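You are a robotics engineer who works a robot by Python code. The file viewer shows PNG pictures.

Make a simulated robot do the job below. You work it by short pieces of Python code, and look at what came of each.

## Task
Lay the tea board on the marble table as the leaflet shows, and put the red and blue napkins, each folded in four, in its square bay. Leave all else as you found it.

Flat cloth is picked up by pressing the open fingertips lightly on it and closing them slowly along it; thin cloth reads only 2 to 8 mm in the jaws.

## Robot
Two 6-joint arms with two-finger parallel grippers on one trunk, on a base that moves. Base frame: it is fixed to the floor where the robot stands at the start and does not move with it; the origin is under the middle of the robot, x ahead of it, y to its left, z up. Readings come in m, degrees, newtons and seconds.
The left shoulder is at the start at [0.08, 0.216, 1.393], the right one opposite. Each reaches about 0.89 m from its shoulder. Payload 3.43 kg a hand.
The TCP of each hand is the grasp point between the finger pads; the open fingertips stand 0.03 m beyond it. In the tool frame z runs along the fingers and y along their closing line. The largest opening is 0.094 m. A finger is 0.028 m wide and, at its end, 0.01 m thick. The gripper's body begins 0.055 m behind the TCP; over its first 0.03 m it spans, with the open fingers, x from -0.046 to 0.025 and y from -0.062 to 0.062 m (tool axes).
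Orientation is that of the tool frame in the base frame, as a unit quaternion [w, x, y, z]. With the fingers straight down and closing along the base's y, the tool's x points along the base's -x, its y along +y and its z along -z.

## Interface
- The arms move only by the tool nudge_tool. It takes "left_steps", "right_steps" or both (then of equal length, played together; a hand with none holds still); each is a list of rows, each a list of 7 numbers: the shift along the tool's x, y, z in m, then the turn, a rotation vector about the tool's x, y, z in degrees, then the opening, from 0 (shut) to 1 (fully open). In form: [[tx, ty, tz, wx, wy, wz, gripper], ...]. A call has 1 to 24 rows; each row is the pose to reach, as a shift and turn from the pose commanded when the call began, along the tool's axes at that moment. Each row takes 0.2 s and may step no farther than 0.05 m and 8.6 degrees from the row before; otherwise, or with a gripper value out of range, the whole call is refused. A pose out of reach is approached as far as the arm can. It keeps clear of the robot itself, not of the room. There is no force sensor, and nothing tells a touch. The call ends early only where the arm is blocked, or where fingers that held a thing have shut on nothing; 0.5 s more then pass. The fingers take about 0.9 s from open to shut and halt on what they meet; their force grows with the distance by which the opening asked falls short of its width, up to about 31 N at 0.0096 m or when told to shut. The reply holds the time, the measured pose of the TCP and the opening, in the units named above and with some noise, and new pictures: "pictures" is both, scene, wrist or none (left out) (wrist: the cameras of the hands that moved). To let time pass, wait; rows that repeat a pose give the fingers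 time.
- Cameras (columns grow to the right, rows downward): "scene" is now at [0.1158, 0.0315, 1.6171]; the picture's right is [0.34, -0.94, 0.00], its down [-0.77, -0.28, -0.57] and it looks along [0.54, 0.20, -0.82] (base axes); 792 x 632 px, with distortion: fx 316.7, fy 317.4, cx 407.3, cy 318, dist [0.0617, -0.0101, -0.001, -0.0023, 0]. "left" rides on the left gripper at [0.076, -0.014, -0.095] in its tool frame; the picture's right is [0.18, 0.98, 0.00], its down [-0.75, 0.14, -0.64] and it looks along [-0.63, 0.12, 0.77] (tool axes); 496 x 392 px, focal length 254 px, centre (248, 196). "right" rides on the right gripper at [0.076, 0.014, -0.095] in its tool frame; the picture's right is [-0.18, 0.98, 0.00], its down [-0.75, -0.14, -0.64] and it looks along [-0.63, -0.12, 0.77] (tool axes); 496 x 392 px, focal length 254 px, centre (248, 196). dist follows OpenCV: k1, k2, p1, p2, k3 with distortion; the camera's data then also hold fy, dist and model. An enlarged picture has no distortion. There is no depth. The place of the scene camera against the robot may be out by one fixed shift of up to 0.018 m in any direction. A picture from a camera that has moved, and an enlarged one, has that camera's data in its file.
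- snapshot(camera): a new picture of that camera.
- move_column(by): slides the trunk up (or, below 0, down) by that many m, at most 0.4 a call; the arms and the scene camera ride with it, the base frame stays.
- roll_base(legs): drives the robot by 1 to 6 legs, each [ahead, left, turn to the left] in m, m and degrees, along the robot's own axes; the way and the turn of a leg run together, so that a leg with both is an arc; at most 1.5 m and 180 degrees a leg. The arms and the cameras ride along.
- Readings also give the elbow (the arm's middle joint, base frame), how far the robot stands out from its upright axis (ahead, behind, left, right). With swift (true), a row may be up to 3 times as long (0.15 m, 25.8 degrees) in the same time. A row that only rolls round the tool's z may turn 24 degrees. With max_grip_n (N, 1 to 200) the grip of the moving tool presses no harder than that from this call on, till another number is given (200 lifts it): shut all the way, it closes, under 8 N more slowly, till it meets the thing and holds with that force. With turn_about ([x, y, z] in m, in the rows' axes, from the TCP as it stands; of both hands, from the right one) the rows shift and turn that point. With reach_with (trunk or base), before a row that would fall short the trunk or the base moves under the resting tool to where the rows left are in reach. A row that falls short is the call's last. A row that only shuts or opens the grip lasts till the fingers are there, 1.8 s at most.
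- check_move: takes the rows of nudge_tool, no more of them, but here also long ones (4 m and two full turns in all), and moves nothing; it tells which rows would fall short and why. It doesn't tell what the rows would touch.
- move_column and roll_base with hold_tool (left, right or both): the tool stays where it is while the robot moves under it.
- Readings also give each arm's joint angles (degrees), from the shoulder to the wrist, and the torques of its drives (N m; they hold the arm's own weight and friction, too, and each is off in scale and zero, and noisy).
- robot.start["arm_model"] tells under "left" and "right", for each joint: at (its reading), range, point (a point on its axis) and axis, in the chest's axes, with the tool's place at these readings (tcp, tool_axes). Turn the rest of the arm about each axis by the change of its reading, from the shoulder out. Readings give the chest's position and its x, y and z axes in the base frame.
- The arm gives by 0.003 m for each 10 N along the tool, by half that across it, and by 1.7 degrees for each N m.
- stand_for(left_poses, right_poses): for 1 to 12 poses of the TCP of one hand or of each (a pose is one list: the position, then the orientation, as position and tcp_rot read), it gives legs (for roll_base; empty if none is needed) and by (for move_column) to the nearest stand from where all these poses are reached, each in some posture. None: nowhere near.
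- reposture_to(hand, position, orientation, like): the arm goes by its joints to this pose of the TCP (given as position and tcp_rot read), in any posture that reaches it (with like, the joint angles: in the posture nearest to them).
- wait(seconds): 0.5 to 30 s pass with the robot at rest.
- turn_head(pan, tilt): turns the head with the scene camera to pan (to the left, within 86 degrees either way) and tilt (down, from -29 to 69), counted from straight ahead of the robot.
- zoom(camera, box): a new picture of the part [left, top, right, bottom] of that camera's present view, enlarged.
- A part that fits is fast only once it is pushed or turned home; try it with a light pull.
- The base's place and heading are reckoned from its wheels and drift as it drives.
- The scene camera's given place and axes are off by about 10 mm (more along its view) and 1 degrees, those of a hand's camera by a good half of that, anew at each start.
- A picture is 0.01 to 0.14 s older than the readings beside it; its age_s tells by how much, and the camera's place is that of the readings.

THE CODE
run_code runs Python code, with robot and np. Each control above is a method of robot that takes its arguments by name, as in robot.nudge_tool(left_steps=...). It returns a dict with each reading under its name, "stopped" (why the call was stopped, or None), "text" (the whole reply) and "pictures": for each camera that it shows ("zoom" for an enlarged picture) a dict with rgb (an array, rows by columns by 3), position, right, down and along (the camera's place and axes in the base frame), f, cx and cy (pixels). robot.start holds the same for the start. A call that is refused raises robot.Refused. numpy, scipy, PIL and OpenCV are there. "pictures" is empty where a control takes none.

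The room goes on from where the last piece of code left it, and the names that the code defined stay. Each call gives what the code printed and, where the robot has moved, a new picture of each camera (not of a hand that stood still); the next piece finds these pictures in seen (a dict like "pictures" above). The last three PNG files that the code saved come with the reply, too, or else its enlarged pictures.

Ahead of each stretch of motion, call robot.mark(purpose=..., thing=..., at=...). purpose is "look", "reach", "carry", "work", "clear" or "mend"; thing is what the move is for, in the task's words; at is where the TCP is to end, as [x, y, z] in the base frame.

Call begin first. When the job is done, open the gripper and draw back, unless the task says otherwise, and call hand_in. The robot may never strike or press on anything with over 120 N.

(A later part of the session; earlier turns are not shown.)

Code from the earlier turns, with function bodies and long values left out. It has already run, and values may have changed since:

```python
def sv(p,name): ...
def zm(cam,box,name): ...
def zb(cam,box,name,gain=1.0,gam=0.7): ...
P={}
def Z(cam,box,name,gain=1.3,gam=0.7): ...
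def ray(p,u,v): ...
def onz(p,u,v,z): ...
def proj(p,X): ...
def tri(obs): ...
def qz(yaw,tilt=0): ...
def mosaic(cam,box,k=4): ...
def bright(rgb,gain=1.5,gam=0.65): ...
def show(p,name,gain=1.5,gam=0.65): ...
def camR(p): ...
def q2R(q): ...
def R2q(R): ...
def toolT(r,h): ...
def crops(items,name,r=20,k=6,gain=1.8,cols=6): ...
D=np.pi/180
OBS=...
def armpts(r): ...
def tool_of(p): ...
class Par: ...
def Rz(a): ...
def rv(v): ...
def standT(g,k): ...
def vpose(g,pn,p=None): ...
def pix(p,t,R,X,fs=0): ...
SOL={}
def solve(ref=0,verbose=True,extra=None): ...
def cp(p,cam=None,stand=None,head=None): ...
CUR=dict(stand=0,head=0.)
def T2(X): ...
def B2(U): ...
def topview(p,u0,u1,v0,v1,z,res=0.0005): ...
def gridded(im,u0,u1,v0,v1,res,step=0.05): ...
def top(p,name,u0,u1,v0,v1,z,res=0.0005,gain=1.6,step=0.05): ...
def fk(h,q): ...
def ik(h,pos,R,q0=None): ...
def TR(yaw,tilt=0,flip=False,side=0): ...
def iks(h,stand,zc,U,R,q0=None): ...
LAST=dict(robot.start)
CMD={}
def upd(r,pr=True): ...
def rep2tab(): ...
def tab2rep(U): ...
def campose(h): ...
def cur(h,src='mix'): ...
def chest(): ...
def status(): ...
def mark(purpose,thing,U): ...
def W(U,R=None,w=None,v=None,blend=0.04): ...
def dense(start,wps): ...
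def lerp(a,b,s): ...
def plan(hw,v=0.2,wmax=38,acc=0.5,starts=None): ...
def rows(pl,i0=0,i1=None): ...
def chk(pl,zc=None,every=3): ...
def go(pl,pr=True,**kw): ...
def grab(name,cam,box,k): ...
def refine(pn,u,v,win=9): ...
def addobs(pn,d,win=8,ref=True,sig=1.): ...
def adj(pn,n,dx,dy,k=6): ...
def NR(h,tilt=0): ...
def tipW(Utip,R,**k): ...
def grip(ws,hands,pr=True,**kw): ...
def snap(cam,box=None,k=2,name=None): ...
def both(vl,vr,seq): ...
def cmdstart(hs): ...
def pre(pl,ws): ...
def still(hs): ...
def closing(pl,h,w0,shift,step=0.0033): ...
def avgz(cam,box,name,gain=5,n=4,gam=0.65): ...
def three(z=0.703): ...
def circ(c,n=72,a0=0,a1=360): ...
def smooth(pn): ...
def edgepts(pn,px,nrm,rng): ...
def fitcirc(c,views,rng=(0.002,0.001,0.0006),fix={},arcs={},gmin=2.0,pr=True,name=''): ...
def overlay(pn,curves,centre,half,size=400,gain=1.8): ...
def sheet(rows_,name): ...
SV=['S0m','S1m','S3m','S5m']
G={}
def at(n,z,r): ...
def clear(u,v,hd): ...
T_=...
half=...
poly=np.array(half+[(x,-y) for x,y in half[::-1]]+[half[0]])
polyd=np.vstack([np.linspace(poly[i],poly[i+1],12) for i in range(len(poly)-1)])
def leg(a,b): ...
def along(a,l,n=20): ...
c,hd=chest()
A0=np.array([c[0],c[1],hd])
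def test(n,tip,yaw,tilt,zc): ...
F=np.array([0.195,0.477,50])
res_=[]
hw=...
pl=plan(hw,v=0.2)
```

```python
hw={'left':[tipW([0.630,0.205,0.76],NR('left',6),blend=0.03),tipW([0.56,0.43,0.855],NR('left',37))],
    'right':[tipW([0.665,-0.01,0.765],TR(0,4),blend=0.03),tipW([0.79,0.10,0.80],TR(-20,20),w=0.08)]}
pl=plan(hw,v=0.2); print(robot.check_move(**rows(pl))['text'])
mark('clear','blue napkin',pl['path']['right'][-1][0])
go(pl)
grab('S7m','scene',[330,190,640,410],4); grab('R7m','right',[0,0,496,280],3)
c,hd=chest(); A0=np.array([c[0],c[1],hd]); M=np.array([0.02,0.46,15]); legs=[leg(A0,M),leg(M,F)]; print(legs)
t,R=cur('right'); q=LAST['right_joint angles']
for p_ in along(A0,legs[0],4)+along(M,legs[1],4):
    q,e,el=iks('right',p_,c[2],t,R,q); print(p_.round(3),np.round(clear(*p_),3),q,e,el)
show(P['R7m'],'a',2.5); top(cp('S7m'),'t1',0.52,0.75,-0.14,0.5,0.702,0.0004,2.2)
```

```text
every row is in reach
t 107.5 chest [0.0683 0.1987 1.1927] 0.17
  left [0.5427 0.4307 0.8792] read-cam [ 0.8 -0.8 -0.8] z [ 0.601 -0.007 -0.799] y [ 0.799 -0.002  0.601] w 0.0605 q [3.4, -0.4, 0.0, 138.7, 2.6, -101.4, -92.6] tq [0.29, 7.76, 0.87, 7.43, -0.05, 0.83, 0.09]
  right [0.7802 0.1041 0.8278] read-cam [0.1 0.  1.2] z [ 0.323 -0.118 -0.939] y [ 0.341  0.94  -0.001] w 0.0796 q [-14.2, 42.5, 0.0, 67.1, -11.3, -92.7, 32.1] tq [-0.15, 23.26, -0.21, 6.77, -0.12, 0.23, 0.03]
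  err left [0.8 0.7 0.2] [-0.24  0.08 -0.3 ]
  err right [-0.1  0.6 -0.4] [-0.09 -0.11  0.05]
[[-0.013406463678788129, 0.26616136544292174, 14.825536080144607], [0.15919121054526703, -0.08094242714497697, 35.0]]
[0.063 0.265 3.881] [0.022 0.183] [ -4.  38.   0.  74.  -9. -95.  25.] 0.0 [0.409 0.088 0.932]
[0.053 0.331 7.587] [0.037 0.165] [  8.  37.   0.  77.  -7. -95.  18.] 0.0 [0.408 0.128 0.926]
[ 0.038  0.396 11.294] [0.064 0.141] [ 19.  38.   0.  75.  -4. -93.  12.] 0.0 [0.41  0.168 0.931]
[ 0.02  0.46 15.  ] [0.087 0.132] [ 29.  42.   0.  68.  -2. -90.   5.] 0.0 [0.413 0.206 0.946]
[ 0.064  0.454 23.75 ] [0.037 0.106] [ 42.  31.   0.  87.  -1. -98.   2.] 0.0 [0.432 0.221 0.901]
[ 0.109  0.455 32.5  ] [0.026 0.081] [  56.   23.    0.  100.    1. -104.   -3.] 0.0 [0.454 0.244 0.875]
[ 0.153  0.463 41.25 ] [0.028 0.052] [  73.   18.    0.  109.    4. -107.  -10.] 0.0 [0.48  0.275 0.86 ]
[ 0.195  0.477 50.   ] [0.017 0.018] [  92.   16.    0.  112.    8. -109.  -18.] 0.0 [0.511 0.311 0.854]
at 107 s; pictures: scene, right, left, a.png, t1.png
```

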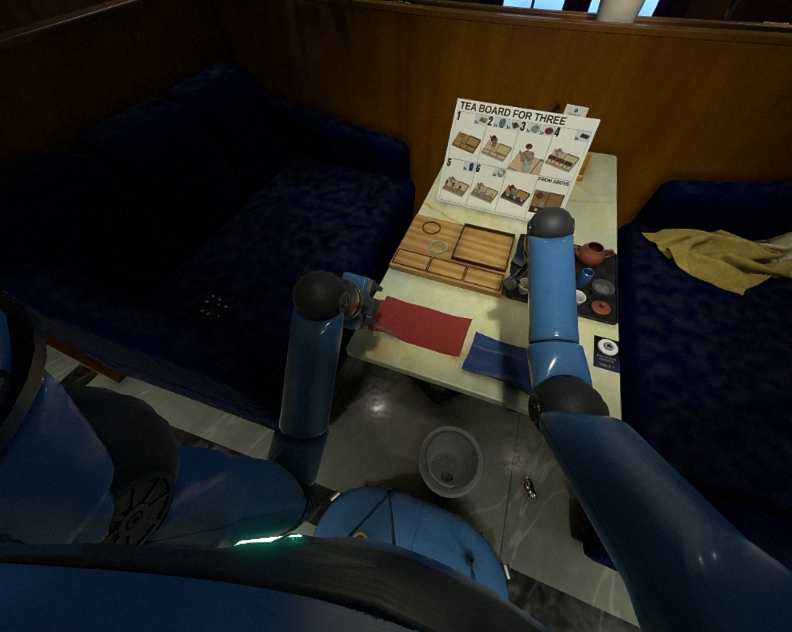

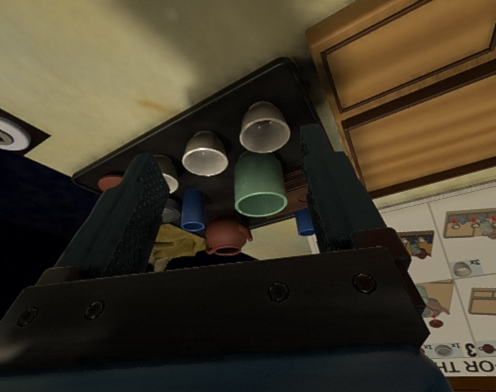

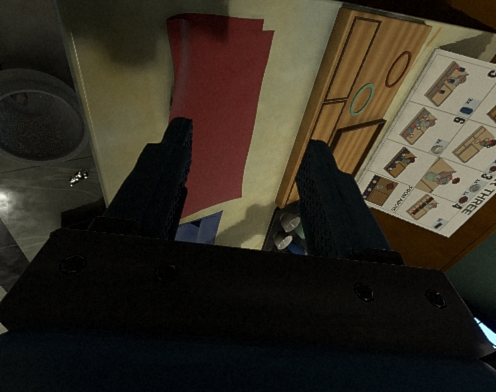

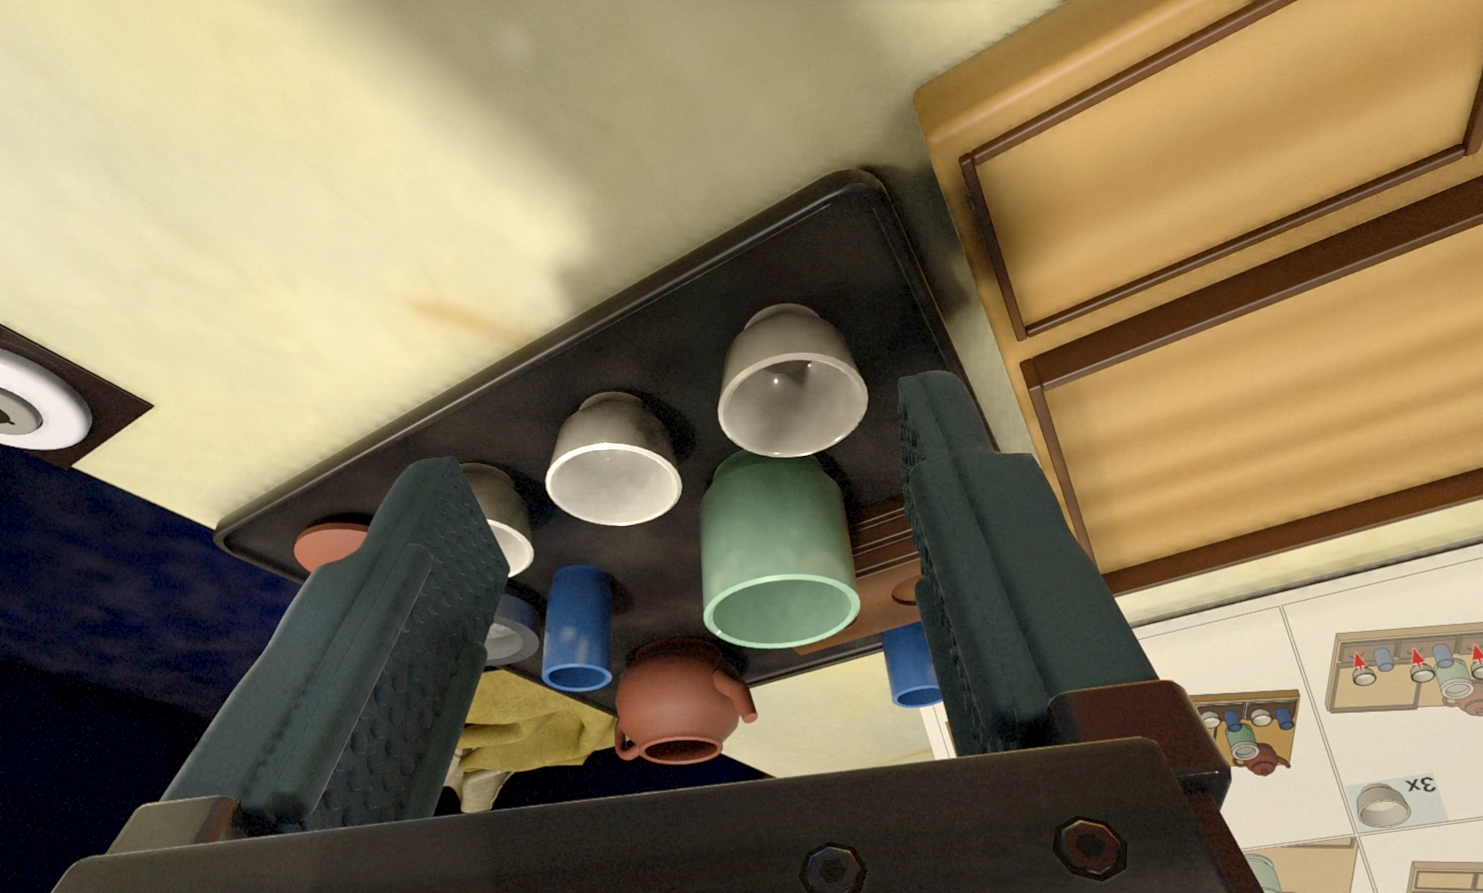

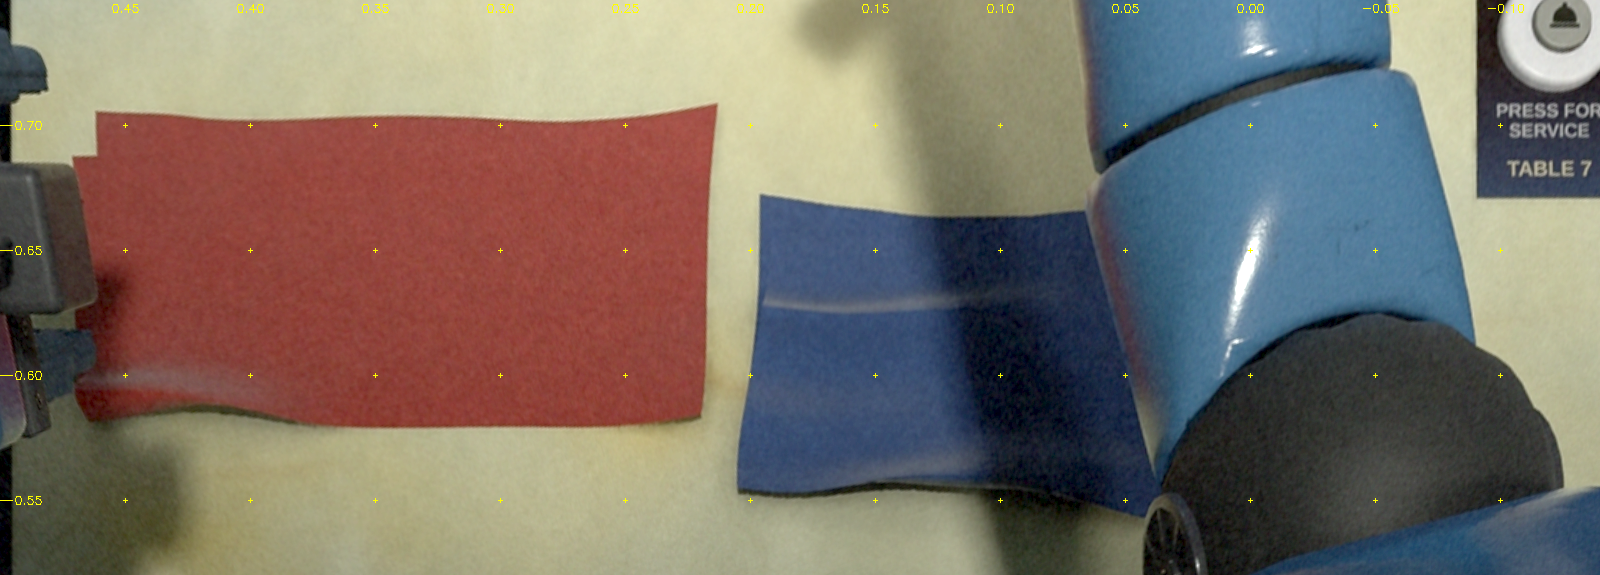

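```python
mark('reach','green cup',CMD['right'][0])
r=upd(robot.roll_base(legs=legs,hold_tool='right')); CUR['stand']=3; SOL['stand3']=SOL['stand2'].copy()
print(r['text'])
```

```text
STOPPED stopped in leg 2: the robot was blocked (the scanner: something stands in the base's way); the commanded pose is now the measured one
clock: 120.8
left_position: [0.1868, 1.014, 0.8784]
left_tcp_rot: [0.097, 0.289, 0.904, 0.301]
left_width: 0.0605
left_joint angles: [3.3, -0.4, 0.0, 138.7, 2.5, -101.4, -92.6]
left_joint torques: [1.09, 7.39, 1.06, 7.58, 0.08, 0.96, 0.04]
left_elbow: [-0.01, 0.711, 0.83]
right_position: [0.7537, 0.2245, 0.8297]
right_tcp_rot: [0.173, 0.093, 0.98, -0.017]
right_width: 0.0796
right_joint angles: [83.7, 16.3, 0.0, 111.9, 6.2, -108.9, -14.8]
right_joint torques: [-0.19, 14.26, -0.27, 6.22, 0.1, 0.29, 0.08]
right_elbow: [0.446, 0.369, 0.855]
trunk travel left (down, up): [-0.524, 0.316]
robot x, y, heading: [0.1022, 0.4916, 54.9]
stands out: [0.53, 0.37, 0.34, 0.73]
chest position: [0.1026, 0.4921, 1.1927]
chest axes: [[0.5724, 0.82, -0.0001], [-0.82, 0.5724, 0.0001], [0.0001, 0.0, 1.0]]
head pan, tilt: [20.2, 55.0]
stopped in leg 2: the robot was blocked (the scanner: something stands in the base's way); the commanded pose is now the measured one
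t 120.8 chest [0.1804 0.4679 1.1927] 45.56
  left [0.3486 0.9695 0.8793] read-cam [ 1.1 -0.8 -0.9] z [ 0.426  0.423 -0.8  ] y [0.563 0.568 0.6  ] w 0.0605 q [3.3, -0.4, 0.0, 138.7, 2.5, -101.4, -92.6] tq [1.09, 7.39, 1.06, 7.58, 0.08, 0.96, 0.04]
  right [0.7782 0.0965 0.8285] read-cam [ 0.  -0.2  1.2] z [ 0.321 -0.121 -0.939] y [ 0.348  0.938 -0.002] w 0.0796 q [83.7, 16.3, 0.0, 111.9, 6.2, -108.9, -14.8] tq [-0.19, 14.26, -0.27, 6.22, 0.1, 0.29, 0.08]
clock: 120.8
left_position: [0.1868, 1.014, 0.8784]
left_tcp_rot: [0.097, 0.289, 0.904, 0.301]
left_width: 0.0605
left_joint angles: [3.3, -0.4, 0.0, 138.7, 2.5, -101.4, -92.6]
left_joint torques: [1.09, 7.39, 1.06, 7.58, 0.08, 0.96, 0.04]
left_elbow: [-0.01, 0.711, 0.83]
right_position: [0.7537, 0.2245, 0.8297]
right_tcp_rot: [0.173, 0.093, 0.98, -0.017]
right_width: 0.0796
right_joint angles: [83.7, 16.3, 0.0, 111.9, 6.2, -108.9, -14.8]
right_joint torques: [-0.19, 14.26, -0.27, 6.22, 0.1, 0.29, 0.08]
right_elbow: [0.446, 0.369, 0.855]
trunk travel left (down, up): [-0.524, 0.316]
robot x, y, heading: [0.1022, 0.4916, 54.9]
stands out: [0.53, 0.37, 0.34, 0.73]
chest position: [0.1026, 0.4921, 1.1927]
chest axes: [[0.5724, 0.82, -0.0001], [-0.82, 0.5724, 0.0001], [0.0001, 0.0, 1.0]]
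head pan, tilt: [20.2, 55.0]
stopped in leg 2: the robot was blocked (the scanner: something stands in the base's way); the commanded pose is now the measured one
at 121 s; pictures: scene, right, left
```

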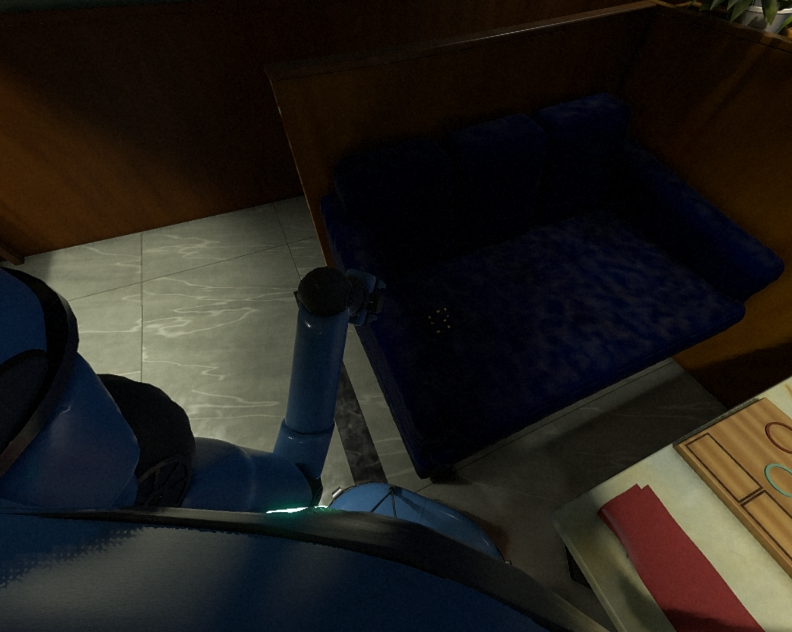

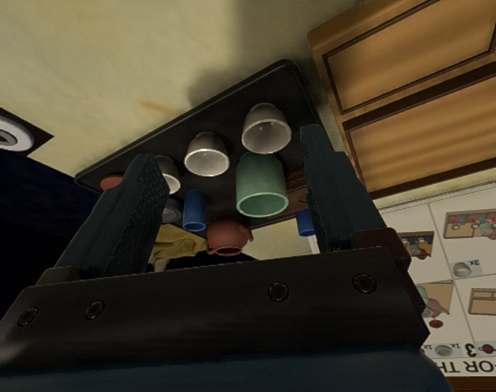

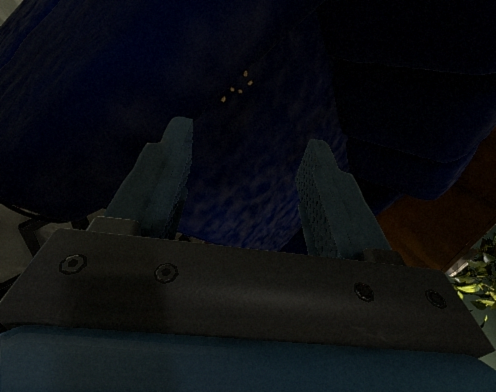

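```python
grab('S8f','scene',[310,400,560,600],4); show(P['S8f'],'a',5,0.5)
grab('R8m','right',[0,0,496,280],3)
mark('look','tea board',cur('right')[0])
upd(robot.turn_head(pan=-52,tilt=52))
grab('S8m','scene',[250,130,640,420],4); show(P['S8m'],'b')
```

```text
t 122.7 chest [0.1805 0.4679 1.1927] 45.57
  left [0.3487 0.9695 0.8793] read-cam [ 1.  -0.7 -0.9] z [ 0.426  0.423 -0.8  ] y [0.562 0.568 0.6  ] w 0.0605 q [3.3, -0.4, 0.0, 138.7, 2.5, -101.4, -92.6] tq [1.08, 7.64, 1.03, 7.82, 0.09, 0.84, 0.09]
  right [0.7782 0.0965 0.8285] read-cam [ 0.  -0.2  1.2] z [ 0.321 -0.121 -0.939] y [ 0.348  0.938 -0.002] w 0.0796 q [83.7, 16.3, 0.0, 111.9, 6.2, -108.9, -14.8] tq [-0.17, 14.21, -0.27, 6.22, 0.11, 0.3, 0.07]
at 123 s; pictures: scene, a.png, b.png
```

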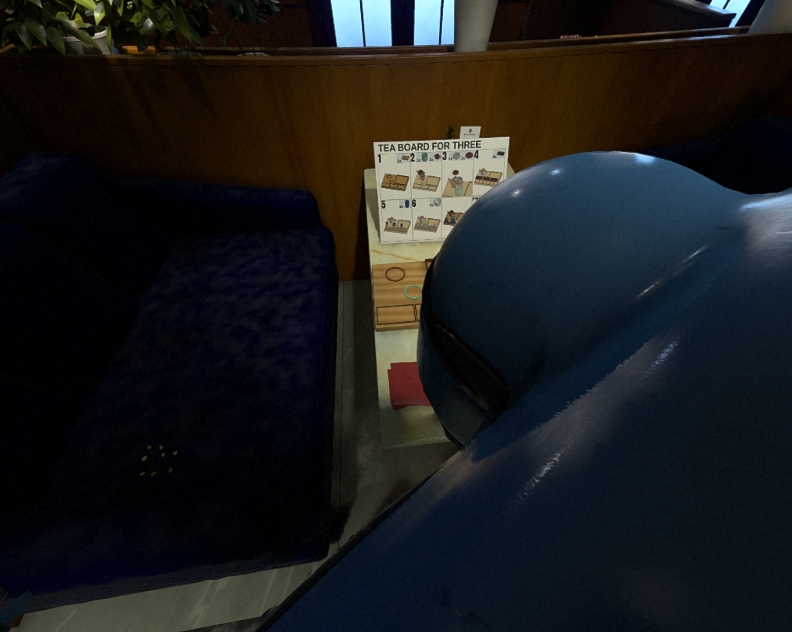

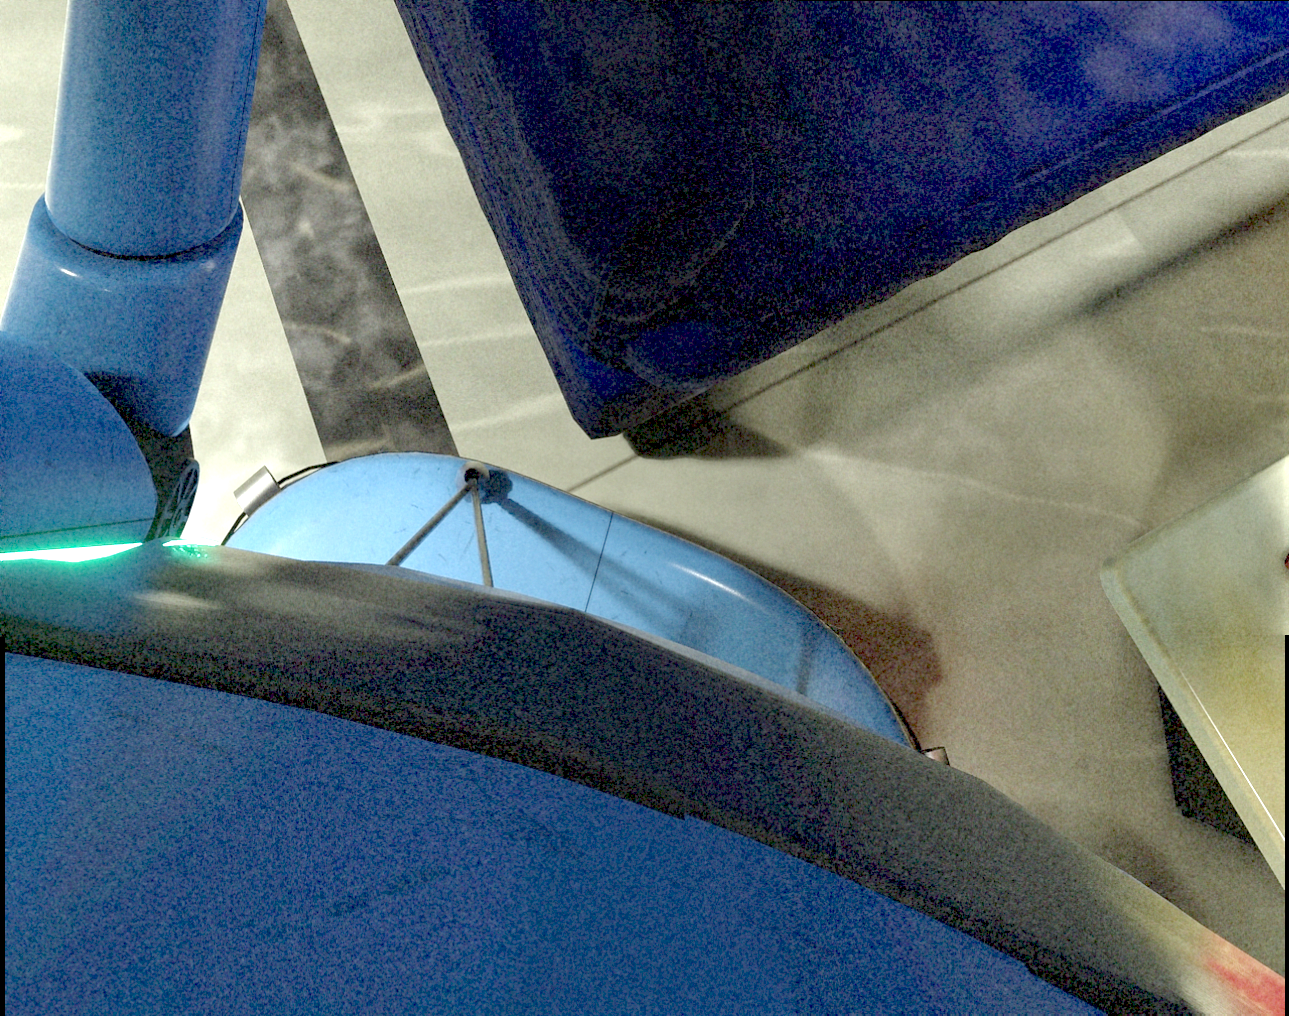

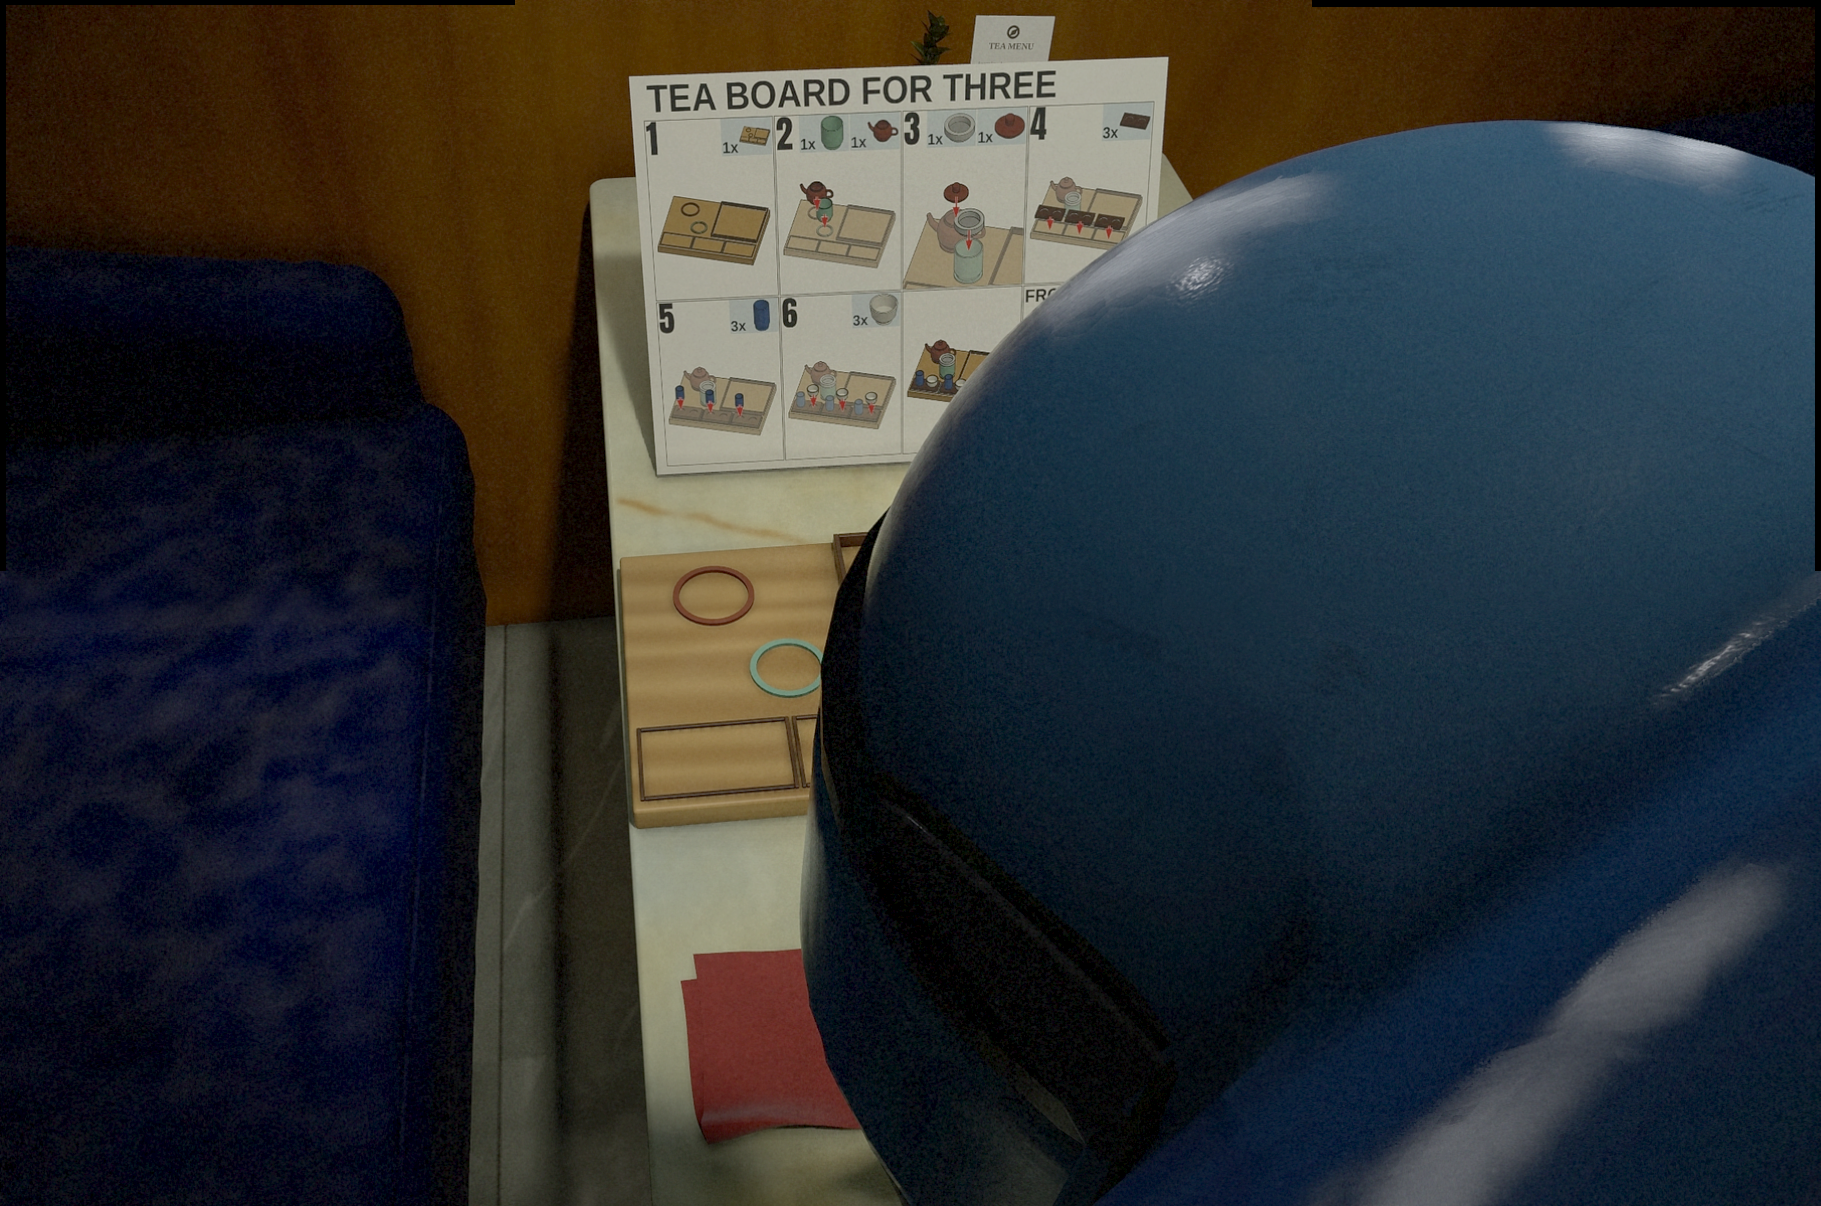

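```python
upd(robot.turn_head(pan=-14,tilt=55),False)
grab('S9m','scene',[480,200,792,480],4); show(P['S9m'],'b')
o=addobs('R7m',dict(cardFL=(154,406),slot3NR=(958,158),slot3FR=(1019,341),spout=(751,718)),ref=False,sig=2)
o+=addobs('R8m',dict(cardFL=None,slot3NR=None,slot3FR=None,spout=None),ref=False)
o+=addobs('S8m',dict(slot1NL=None,slot1FL=None,bayFL=None,leafL=None),ref=False)
crops(o,'c1',r=40,k=3)
print(P['R7m']['position'],P['R8m']['position'])
```

```text
[0.6546 0.2651 0.8908] [0.6542 0.2581 0.8917]
at 124 s; pictures: scene, b.png, c1.png
```

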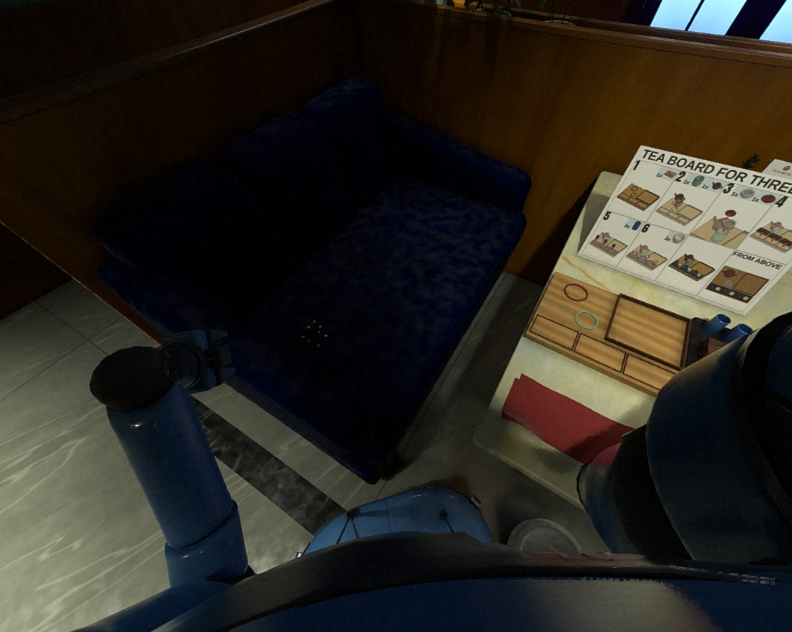

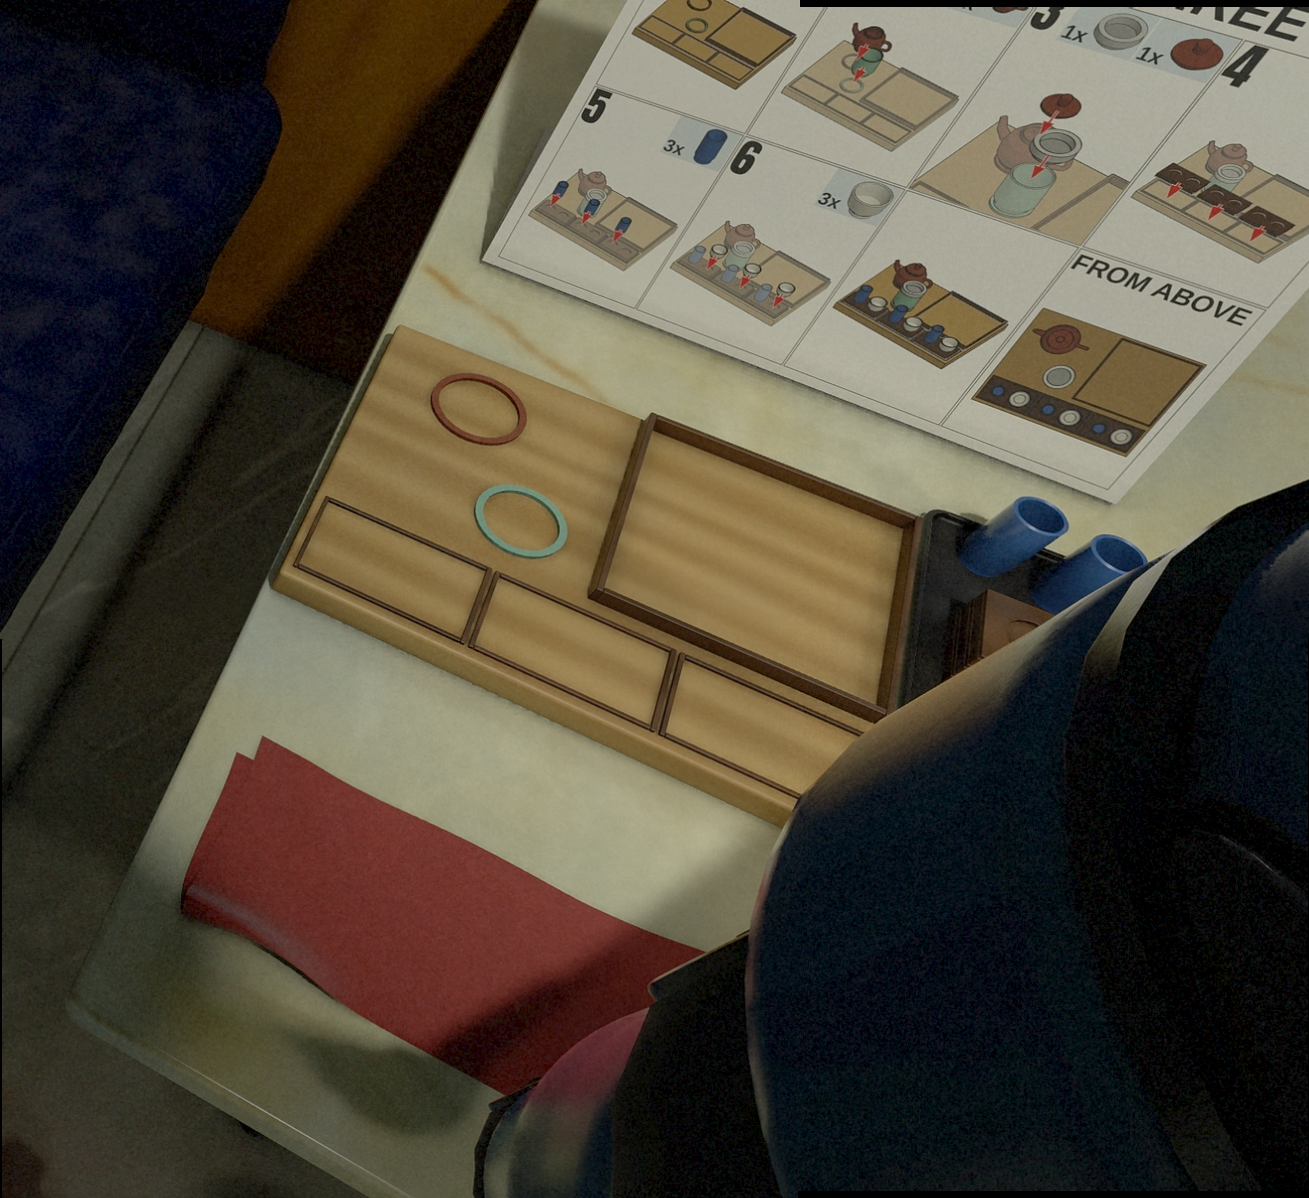

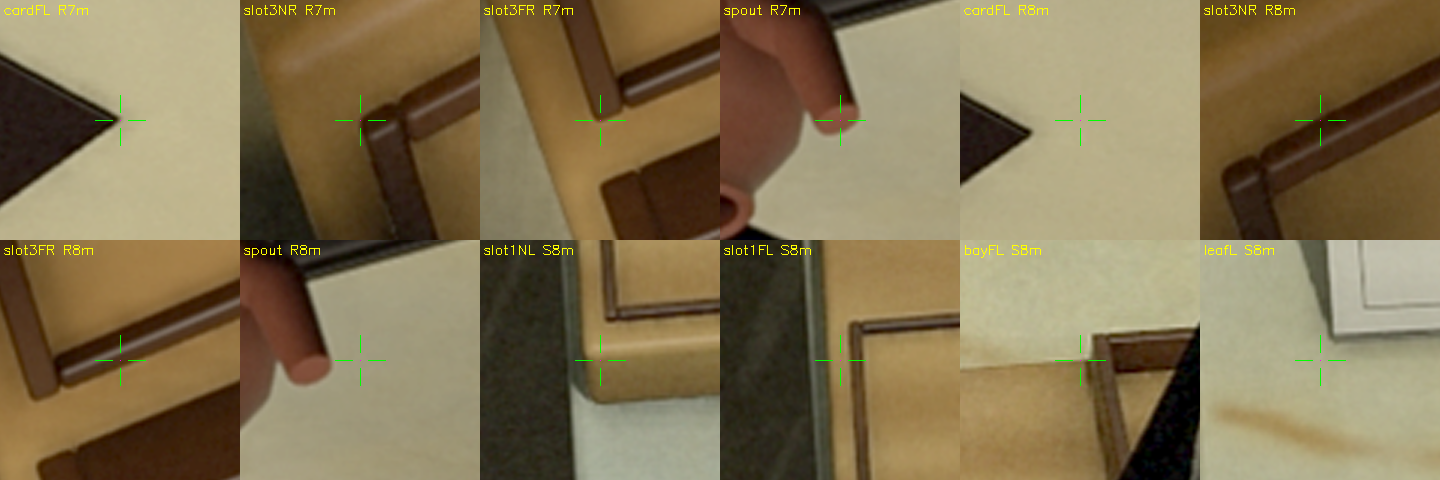

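```python
for a in [('R7m','slot3NR',4,6),('R7m','slot3FR',-3,3),('R7m','spout',-4,-2),('R8m','cardFL',-47,12),('R8m','slot3NR',-97,56),('R8m','slot3FR',-87,43),('R8m','spout',-50,9),
          ('S8m','slot1NL',6,-37),('S8m','slot1FL',8,-38),('S8m','bayFL',12,-26),('S8m','leafL',13,-26)]: adj(*a,k=3)
o=addobs('S9m',dict(slot1NL=(292,566),slot1FL=(328,497),bayFL=(650,413),bayFR=(925,514),leafL=(481,259),leafR=(1113,502)),ref=False)
crops(o+[(x[0],x[1],x[2],x[3]) for x in OBS if x[0] in('R8m','S8m')],'c1',cols=7)
solve(verbose=False)
print({k:SOL[k] for k in ('stand1','stand2','stand3','zt','right_t','right_r')}); status()
```

```text
{'stand1': array([-0.001 , -0.0013,  0.0003]), 'stand2': array([-0.0015, -0.001 ,  0.0005]), 'stand3': array([-0.0044,  0.0053,  0.0083]), 'zt': array([0.6987]), 'right_t': array([ 0.0104, -0.003 ,  0.002 ]), 'right_r': array([-0.014 ,  0.0009,  0.005 ])}
t 124.1 chest [0.1771 0.4696 1.1927] 46.06
  left [0.3408 0.9726 0.8793] read-cam [ 1.1 -0.7 -0.9] z [ 0.422  0.427 -0.8  ] y [0.558 0.573 0.6  ] w 0.0605 q [3.3, -0.4, 0.0, 138.7, 2.5, -101.4, -92.6] tq [0.75, 8.0, 0.72, 7.47, 0.09, 0.9, 0.04]
  right [0.778  0.1035 0.8285] read-cam [ 0.  -0.2  1.2] z [ 0.322 -0.118 -0.939] y [ 0.34   0.941 -0.002] w 0.0796 q [83.7, 16.3, 0.0, 111.9, 6.2, -108.9, -14.8] tq [-0.17, 14.21, -0.4, 6.18, 0.11, 0.28, 0.08]
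at 124 s; pictures: c1.png
```

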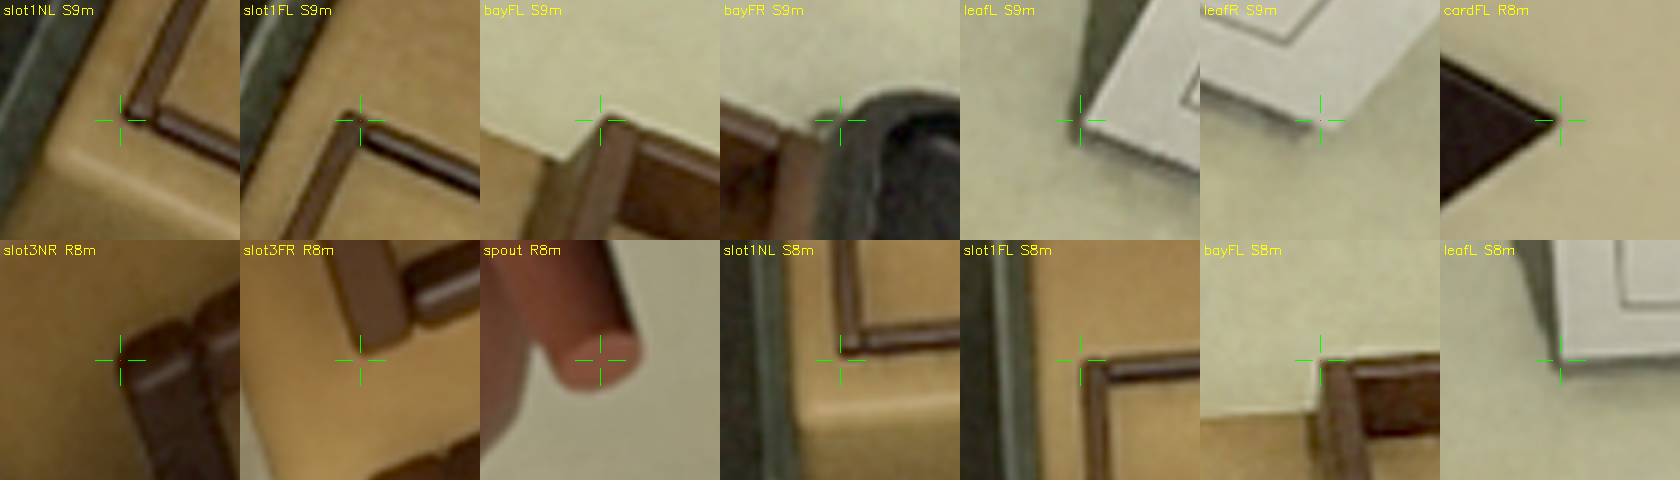

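```python
for a in [('S9m','slot1NL',2,-3),('S9m','slot1FL',-15,-9),('S9m','bayFL',6,-6),('S9m','bayFR',-8,16),('S9m','leafR',6,8),('R8m','slot3FR',0,-3),('S8m','slot1NL',0,-6)]: adj(*a)
solve(verbose=False)
c,hd=chest(); F=np.array([c[0],c[1],hd]); print(F,clear(*F))
s8=cp('S8f')
for z in (0.05,0.08,0.12): print('sofa corner',z,T2(onz(s8,590,439,z)),T2(onz(s8,625,433,z)))
print('tri',T2(tri([(s8,592,438),(cp(P['fl_l'],'scene',0,0),380,416)])[0]))
sh=F[:2]+Rz(F[2]*D)[:2,:2]@[0.0797,-0.2157]; print(sh,{k:round(float(np.linalg.norm(sh-t)),3) for k,t in T_.items()})
test('green',(0.914,0.061,0.73),-20,0,1.193);test('ringG up',(0.923,0.375,0.775),-20,0,1.193)
test('pot',(1.041,-0.070,0.712),-45,35,1.06);test('pot',(1.041,-0.070,0.712),-45,33,1.03);test('ringR',(1.009,0.412,0.73),-61,35,1.06)
test('lid',(0.853,-0.101,0.7175),-47,12,1.06);test('strn',(0.918,-0.101,0.7135),-77,20,1.06)
test('sau',(0.981,0.08,0.728),-90,0,1.09);test('sau3',(0.981,0.08,0.706),-90,0,1.07);test('s1 up',(0.845,0.435,0.745),-90,0,1.19)
test('b1',(1.064,0.11,0.736),-62,26,1.14);test('b2',(1.056,0.068,0.736),-25,24,1.14);test('b1 on',(0.844,0.459,0.762),5,26,1.14)
test('w3',(0.853,-0.033,0.72),-90,0,1.21);test('w up',(0.844,0.412,0.76),-90,0,1.21)
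```

```text
[ 0.1766  0.4688 46.1283] (np.float64(0.02202964523216565), np.float64(0.034000245965432746))
sofa corner 0.05 [0.3796 0.7265 0.05  ] [0.4122 0.7174 0.05  ]
sofa corner 0.08 [0.3766 0.7229 0.08  ] [0.4085 0.714  0.08  ]
sofa corner 0.12 [0.3727 0.7182 0.12  ] [0.4036 0.7095 0.12  ]
tri [0.3753 0.7246 0.0714]
[0.3873 0.3768] {'sau': 0.666, 'b1': 0.727, 'b2': 0.737, 'pot': 0.781, 'strn': 0.713, 'b3': 0.691, 'lid': 0.666, 'ringR': 0.617, 's1': 0.461, 's3': 0.485, 'bay': 0.596}
green 1.193 (array([ 77.,  48.,   0.,  46.,  -0., -94., -11.]), np.float64(0.0), array([0.64 , 0.225, 0.979]))
ringG up 1.193 (array([  46.,   34.,    0.,   81.,   -0., -115.,   20.]), np.float64(0.0), array([0.619, 0.376, 0.912]))
pot 1.06 (array([ 78.,  64.,   0.,  28.,  -9., -58.,  15.]), np.float64(0.0), array([0.676, 0.195, 0.933]))
pot 1.03 (array([ 78.,  66.,   0.,  29.,  -8., -63.,  14.]), np.float64(0.0), array([0.68 , 0.191, 0.919]))
ringR 1.06 (array([  31.,   43.,    0.,   72.,  -35., -103.,   64.]), np.float64(0.0), array([0.652, 0.45 , 0.82 ]))
lid 1.06 (array([ 92.,  52.,   0.,  59.,  -0., -99.,   1.]), np.float64(0.0), array([0.603, 0.156, 0.867]))
strn 1.06 (array([ 84.,  60.,   0.,  42., -12., -86.,  38.]), np.float64(0.0), array([0.649, 0.173, 0.908]))
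sau 1.09 (array([ 73.,  65.,   0.,  30.,  -0., -95.,  63.]), np.float64(0.0), array([0.695, 0.223, 0.97 ]))
sau3 1.07 (array([ 73.,  65.,   0.,  30.,  -0., -95.,  63.]), np.float64(0.0), array([0.695, 0.223, 0.951]))
s1 up 1.19 (array([  39.,   20.,    0.,   98.,   -0., -115.,   97.]), np.float64(0.0103), array([0.543, 0.397, 0.861]))
b1 1.14 (array([ 62.,  62.,   0.,  24., -20., -69.,  51.]), np.float64(0.0), array([0.713, 0.286, 1.003]))
b2 1.14 (array([ 71.,  56.,   0.,  37.,  -0., -69.,   0.]), np.float64(0.0), array([0.68 , 0.242, 0.969]))
b1 on 1.14 (array([  34.,   10.,    0.,  122.,   -3., -106.,    5.]), np.float64(0.0), array([0.485, 0.397, 0.79 ]))
w3 1.21 (array([ 87.,  51.,   0.,  35.,  -0., -86.,  49.]), np.float64(0.0), array([0.617, 0.175, 1.012]))
w up 1.21 (array([  42.,   19.,    0.,   98.,   -0., -115.,   94.]), np.float64(0.0083), array([0.541, 0.389, 0.88 ]))
at 124 s; pictures: none, as the robot has not moved
```

```python
for n in ('w1','w2','w3','green','b3','pot','b1','b2','strainer','lid'):
    vs=[v for v in SV if not(v=='S1m' and n in('green','w1','w2'))]
    G[n]=fitcirc(G[n],vs,rng=(0.0008,0.0005),fix={3:G[n][3]},name=n)
    if n in ('w1','w2','green','b3','pot'):
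        for v in ('R7m','R8m'): fitcirc(G[n],[v],rng=(0.0012,0.0007,0.0005),fix={2:G[n][2],3:G[n][3]},name='   '+v)
        fitcirc(G[n],vs+['R7m','R8m'],rng=(0.001,0.0005),name='   all')
for n in ('ringR','ringG'):
    G[n]=fitcirc(G[n],SV+['R2m'],rng=(0.0008,0.0005),name=n)
    for v in ('S8m','S9m'): fitcirc(G[n],[v],rng=(0.0012,0.0007,0.0005),fix={2:G[n][2],3:G[n][3]},name='   '+v)
print(SOL['v_R7m'],SOL['v_R8m'],SOL['v_S9m'])
```

```text
w1 [0.8526 0.0991 0.7337 0.0221] [(72, 0.01), (72, 0.17), (72, 0.01)]
   R7m [0.8523 0.0994 0.7337 0.0221] [(72, 0.09)]
   R8m [0.8525 0.0993 0.7337 0.0221] [(72, 0.05)]
   all [0.853  0.0991 0.7333 0.0221] [(72, 0.13), (72, 0.17), (72, 0.12), (71, 0.15), (72, 0.05)]
w2 [0.8528 0.033  0.7336 0.0221] [(72, 0.13), (72, 0.01), (72, 0.01)]
   R7m [0.8525 0.0334 0.7336 0.0221] [(72, 0.07)]
   R8m [0.8527 0.0332 0.7336 0.0221] [(72, 0.08)]
   all [0.853  0.033  0.7333 0.0221] [(72, 0.07), (72, 0.17), (72, 0.01), (72, 0.15), (72, 0.08)]
w3 [ 0.8531 -0.0331  0.7333  0.0221] [(72, 0.01), (72, 0.13), (72, 0.16), (72, 0.01)]
green [0.9145 0.0604 0.7637 0.028 ] [(72, 0.07), (72, 0.17), (72, 0.01)]
   R7m [0.914  0.0608 0.7637 0.028 ] [(71, 0.08)]
   R8m [0.9144 0.0606 0.7637 0.028 ] [(70, 0.09)]
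   all [0.9148 0.0604 0.7634 0.0281] [(72, 0.13), (72, 0.17), (72, 0.01), (71, 0.18), (67, 0.09)]
b3 [ 0.9315 -0.0492  0.7535  0.015 ] [(71, 0.01), (70, 0.02), (67, 0.02), (71, 0.01)]
   R7m [ 0.931  -0.0486  0.7535  0.015 ] [(71, 0.09)]
   R8m [ 0.9316 -0.0491  0.7535  0.015 ] [(71, 0.11)]
   all [ 0.9316 -0.0492  0.7534  0.0151] [(71, 0.03), (70, 0.03), (67, 0.14), (71, 0.03), (67, 0.19), (72, 0.1)]
pot [ 1.0335 -0.0626  0.759   0.0229] [(68, 0.02), (70, 0.02), (64, 0.17), (71, 0.02)]
   R7m [ 1.0359 -0.0641  0.759   0.0229] [(40, 0.13)]
   R8m [ 1.0345 -0.0633  0.759   0.0229] [(48, 0.1)]
   all [ 1.0329 -0.0624  0.7595  0.023 ] [(68, 0.03), (70, 0.08), (66, 0.2), (71, 0.02), (66, 0.33), (49, 0.11)]
b1 [1.0658 0.1092 0.7527 0.015 ] [(63, 0.16), (66, 0.14), (51, 0.22), (63, 0.15)]
b2 [1.0578 0.0674 0.7528 0.015 ] [(63, 0.15), (65, 0.15), (60, 0.2), (64, 0.15)]
strainer [ 0.9185 -0.1011  0.7251  0.029 ] [(72, 0.01), (72, 0.01), (72, 0.17), (72, 0.07)]
lid [ 0.8532 -0.1012  0.7132  0.0236] [(72, 0.03), (72, 0.13), (69, 0.17), (70, 0.01)]
ringR [1.0042 0.422  0.7237 0.031 ] [(63, 0.15), (61, 0.06), (61, 0.17), (65, 0.06), (65, 0.06)]
   S8m [1.0042 0.4217 0.7237 0.031 ] [(59, 0.01)]
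   S9m [1.004  0.4216 0.7237 0.031 ] [(56, 0.16)]
ringG [0.9238 0.3745 0.7237 0.028 ] [(72, 0.15), (72, 0.01), (72, 0.01), (72, 0.15), (72, 0.1)]
   S8m [0.9235 0.3742 0.7237 0.028 ] [(67, 0.01)]
   S9m [0.9242 0.3744 0.7237 0.028 ] [(72, 0.11)]
[-0.     -0.      0.0001 -0.0003 -0.0001  0.0002] [ 0.0002  0.0002  0.0003 -0.0001 -0.0002  0.0001] [-0.0003 -0.0001 -0.0002 -0.0008  0.0022 -0.001 ]
at 124 s; pictures: none, as the robot has not moved
```

```python
for n in ('w1','w2','green','b3'):
    G[n]=fitcirc(G[n],[v for v in SV if not(v=='S1m' and n!='b3')]+['R7m','R8m'],rng=(0.0008,0.0005),pr=False)
for z0 in (0.7205,): print(fitcirc((G['ringG'][0],G['ringG'][1],z0,0.028),['S5m','S3m','S9m'],rng=(0.0008,0.0005),fix={0:G['ringG'][0],1:G['ringG'][1],3:0.028},arcs={k:(150,230) for k in ['S5m','S3m','S9m']},gmin=1))
g=G['green']; R=TR(-10)
hw={'right':[tipW([g[0]-0.004,g[1],0.792],R,w=0.08,blend=0.025),tipW([g[0],g[1],0.768],R,v=0.09,blend=0.008),tipW([g[0],g[1],0.734],R,v=0.07)]}
pl=plan(hw,v=0.16); chk(pl)
mark('reach','green cup',pl['path']['right'][-1][0])
go(pl)
def handfit(n,c,k=3,box=[60,0,440,280],fix=None,rng=(0.0025,0.0012,0.0006),arc=(0,360),gmin=2.):
    grab('H','right',box,k); return fitcirc(c,['H'],rng=rng,fix={2:c[2],3:c[3]} if fix is None else fix,name=n,arcs={'H':arc},gmin=gmin)
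c=handfit('green',g); sheet([[overlay('H',[circ(c)],c[:3]-[0,0,0.02],0.06,700,2.5)]],'c1')
```

```text
[0.9238 0.3745 0.721  0.028 ] [(72, 0.0), (72, 0.19), (72, 0.32)]
[0.9238 0.3745 0.721  0.028 ]
right 10 rows
   2 [0.838 0.084 0.826] [80, 29, 0, 92, 3, -111, -17] 0.0 elbow [0.561 0.259 0.895]
   5 [0.912 0.06  0.812] [77, 48, 0, 55, 0, -103, -21] 0.0 elbow [0.64  0.224 0.979]
   8 [0.915 0.06  0.77 ] [77, 48, 0, 48, 0, -96, -21] 0.0 elbow [0.641 0.225 0.98 ]
   9 [0.915 0.06  0.764] [77, 48, 0, 46, 0, -95, -21] 0.0 elbow [0.641 0.225 0.98 ]
every row is in reach
t 126.3 chest [0.1766 0.4688 1.1927] 46.13
  left [0.3399 0.972  0.8793] read-cam [ 1.1 -0.7 -0.9] z [ 0.421  0.428 -0.8  ] y [0.557 0.574 0.6  ] w 0.0605 q [3.3, -0.4, 0.0, 138.7, 2.5, -101.4, -92.6] tq [1.07, 7.86, 0.74, 7.58, 0.08, 0.89, 0.02]
  right [0.9146 0.0598 0.7641] read-cam [ 0.1 -0.1  1.2] z [ 0.001 -0.002 -1.   ] y [ 0.175  0.985 -0.001] w 0.0796 q [77.2, 48.4, 0.0, 46.6, -0.1, -94.9, -21.0] tq [-0.69, 22.84, -0.39, 7.09, 0.03, -0.04, 0.11]
  err right [-0.2 -0.5  0.1] [-0.09 -0.05 -0.07]
green [0.9139 0.0605 0.7634 0.0281] [(63, 0.18)]
at 126 s; pictures: scene, right, c1.png
```

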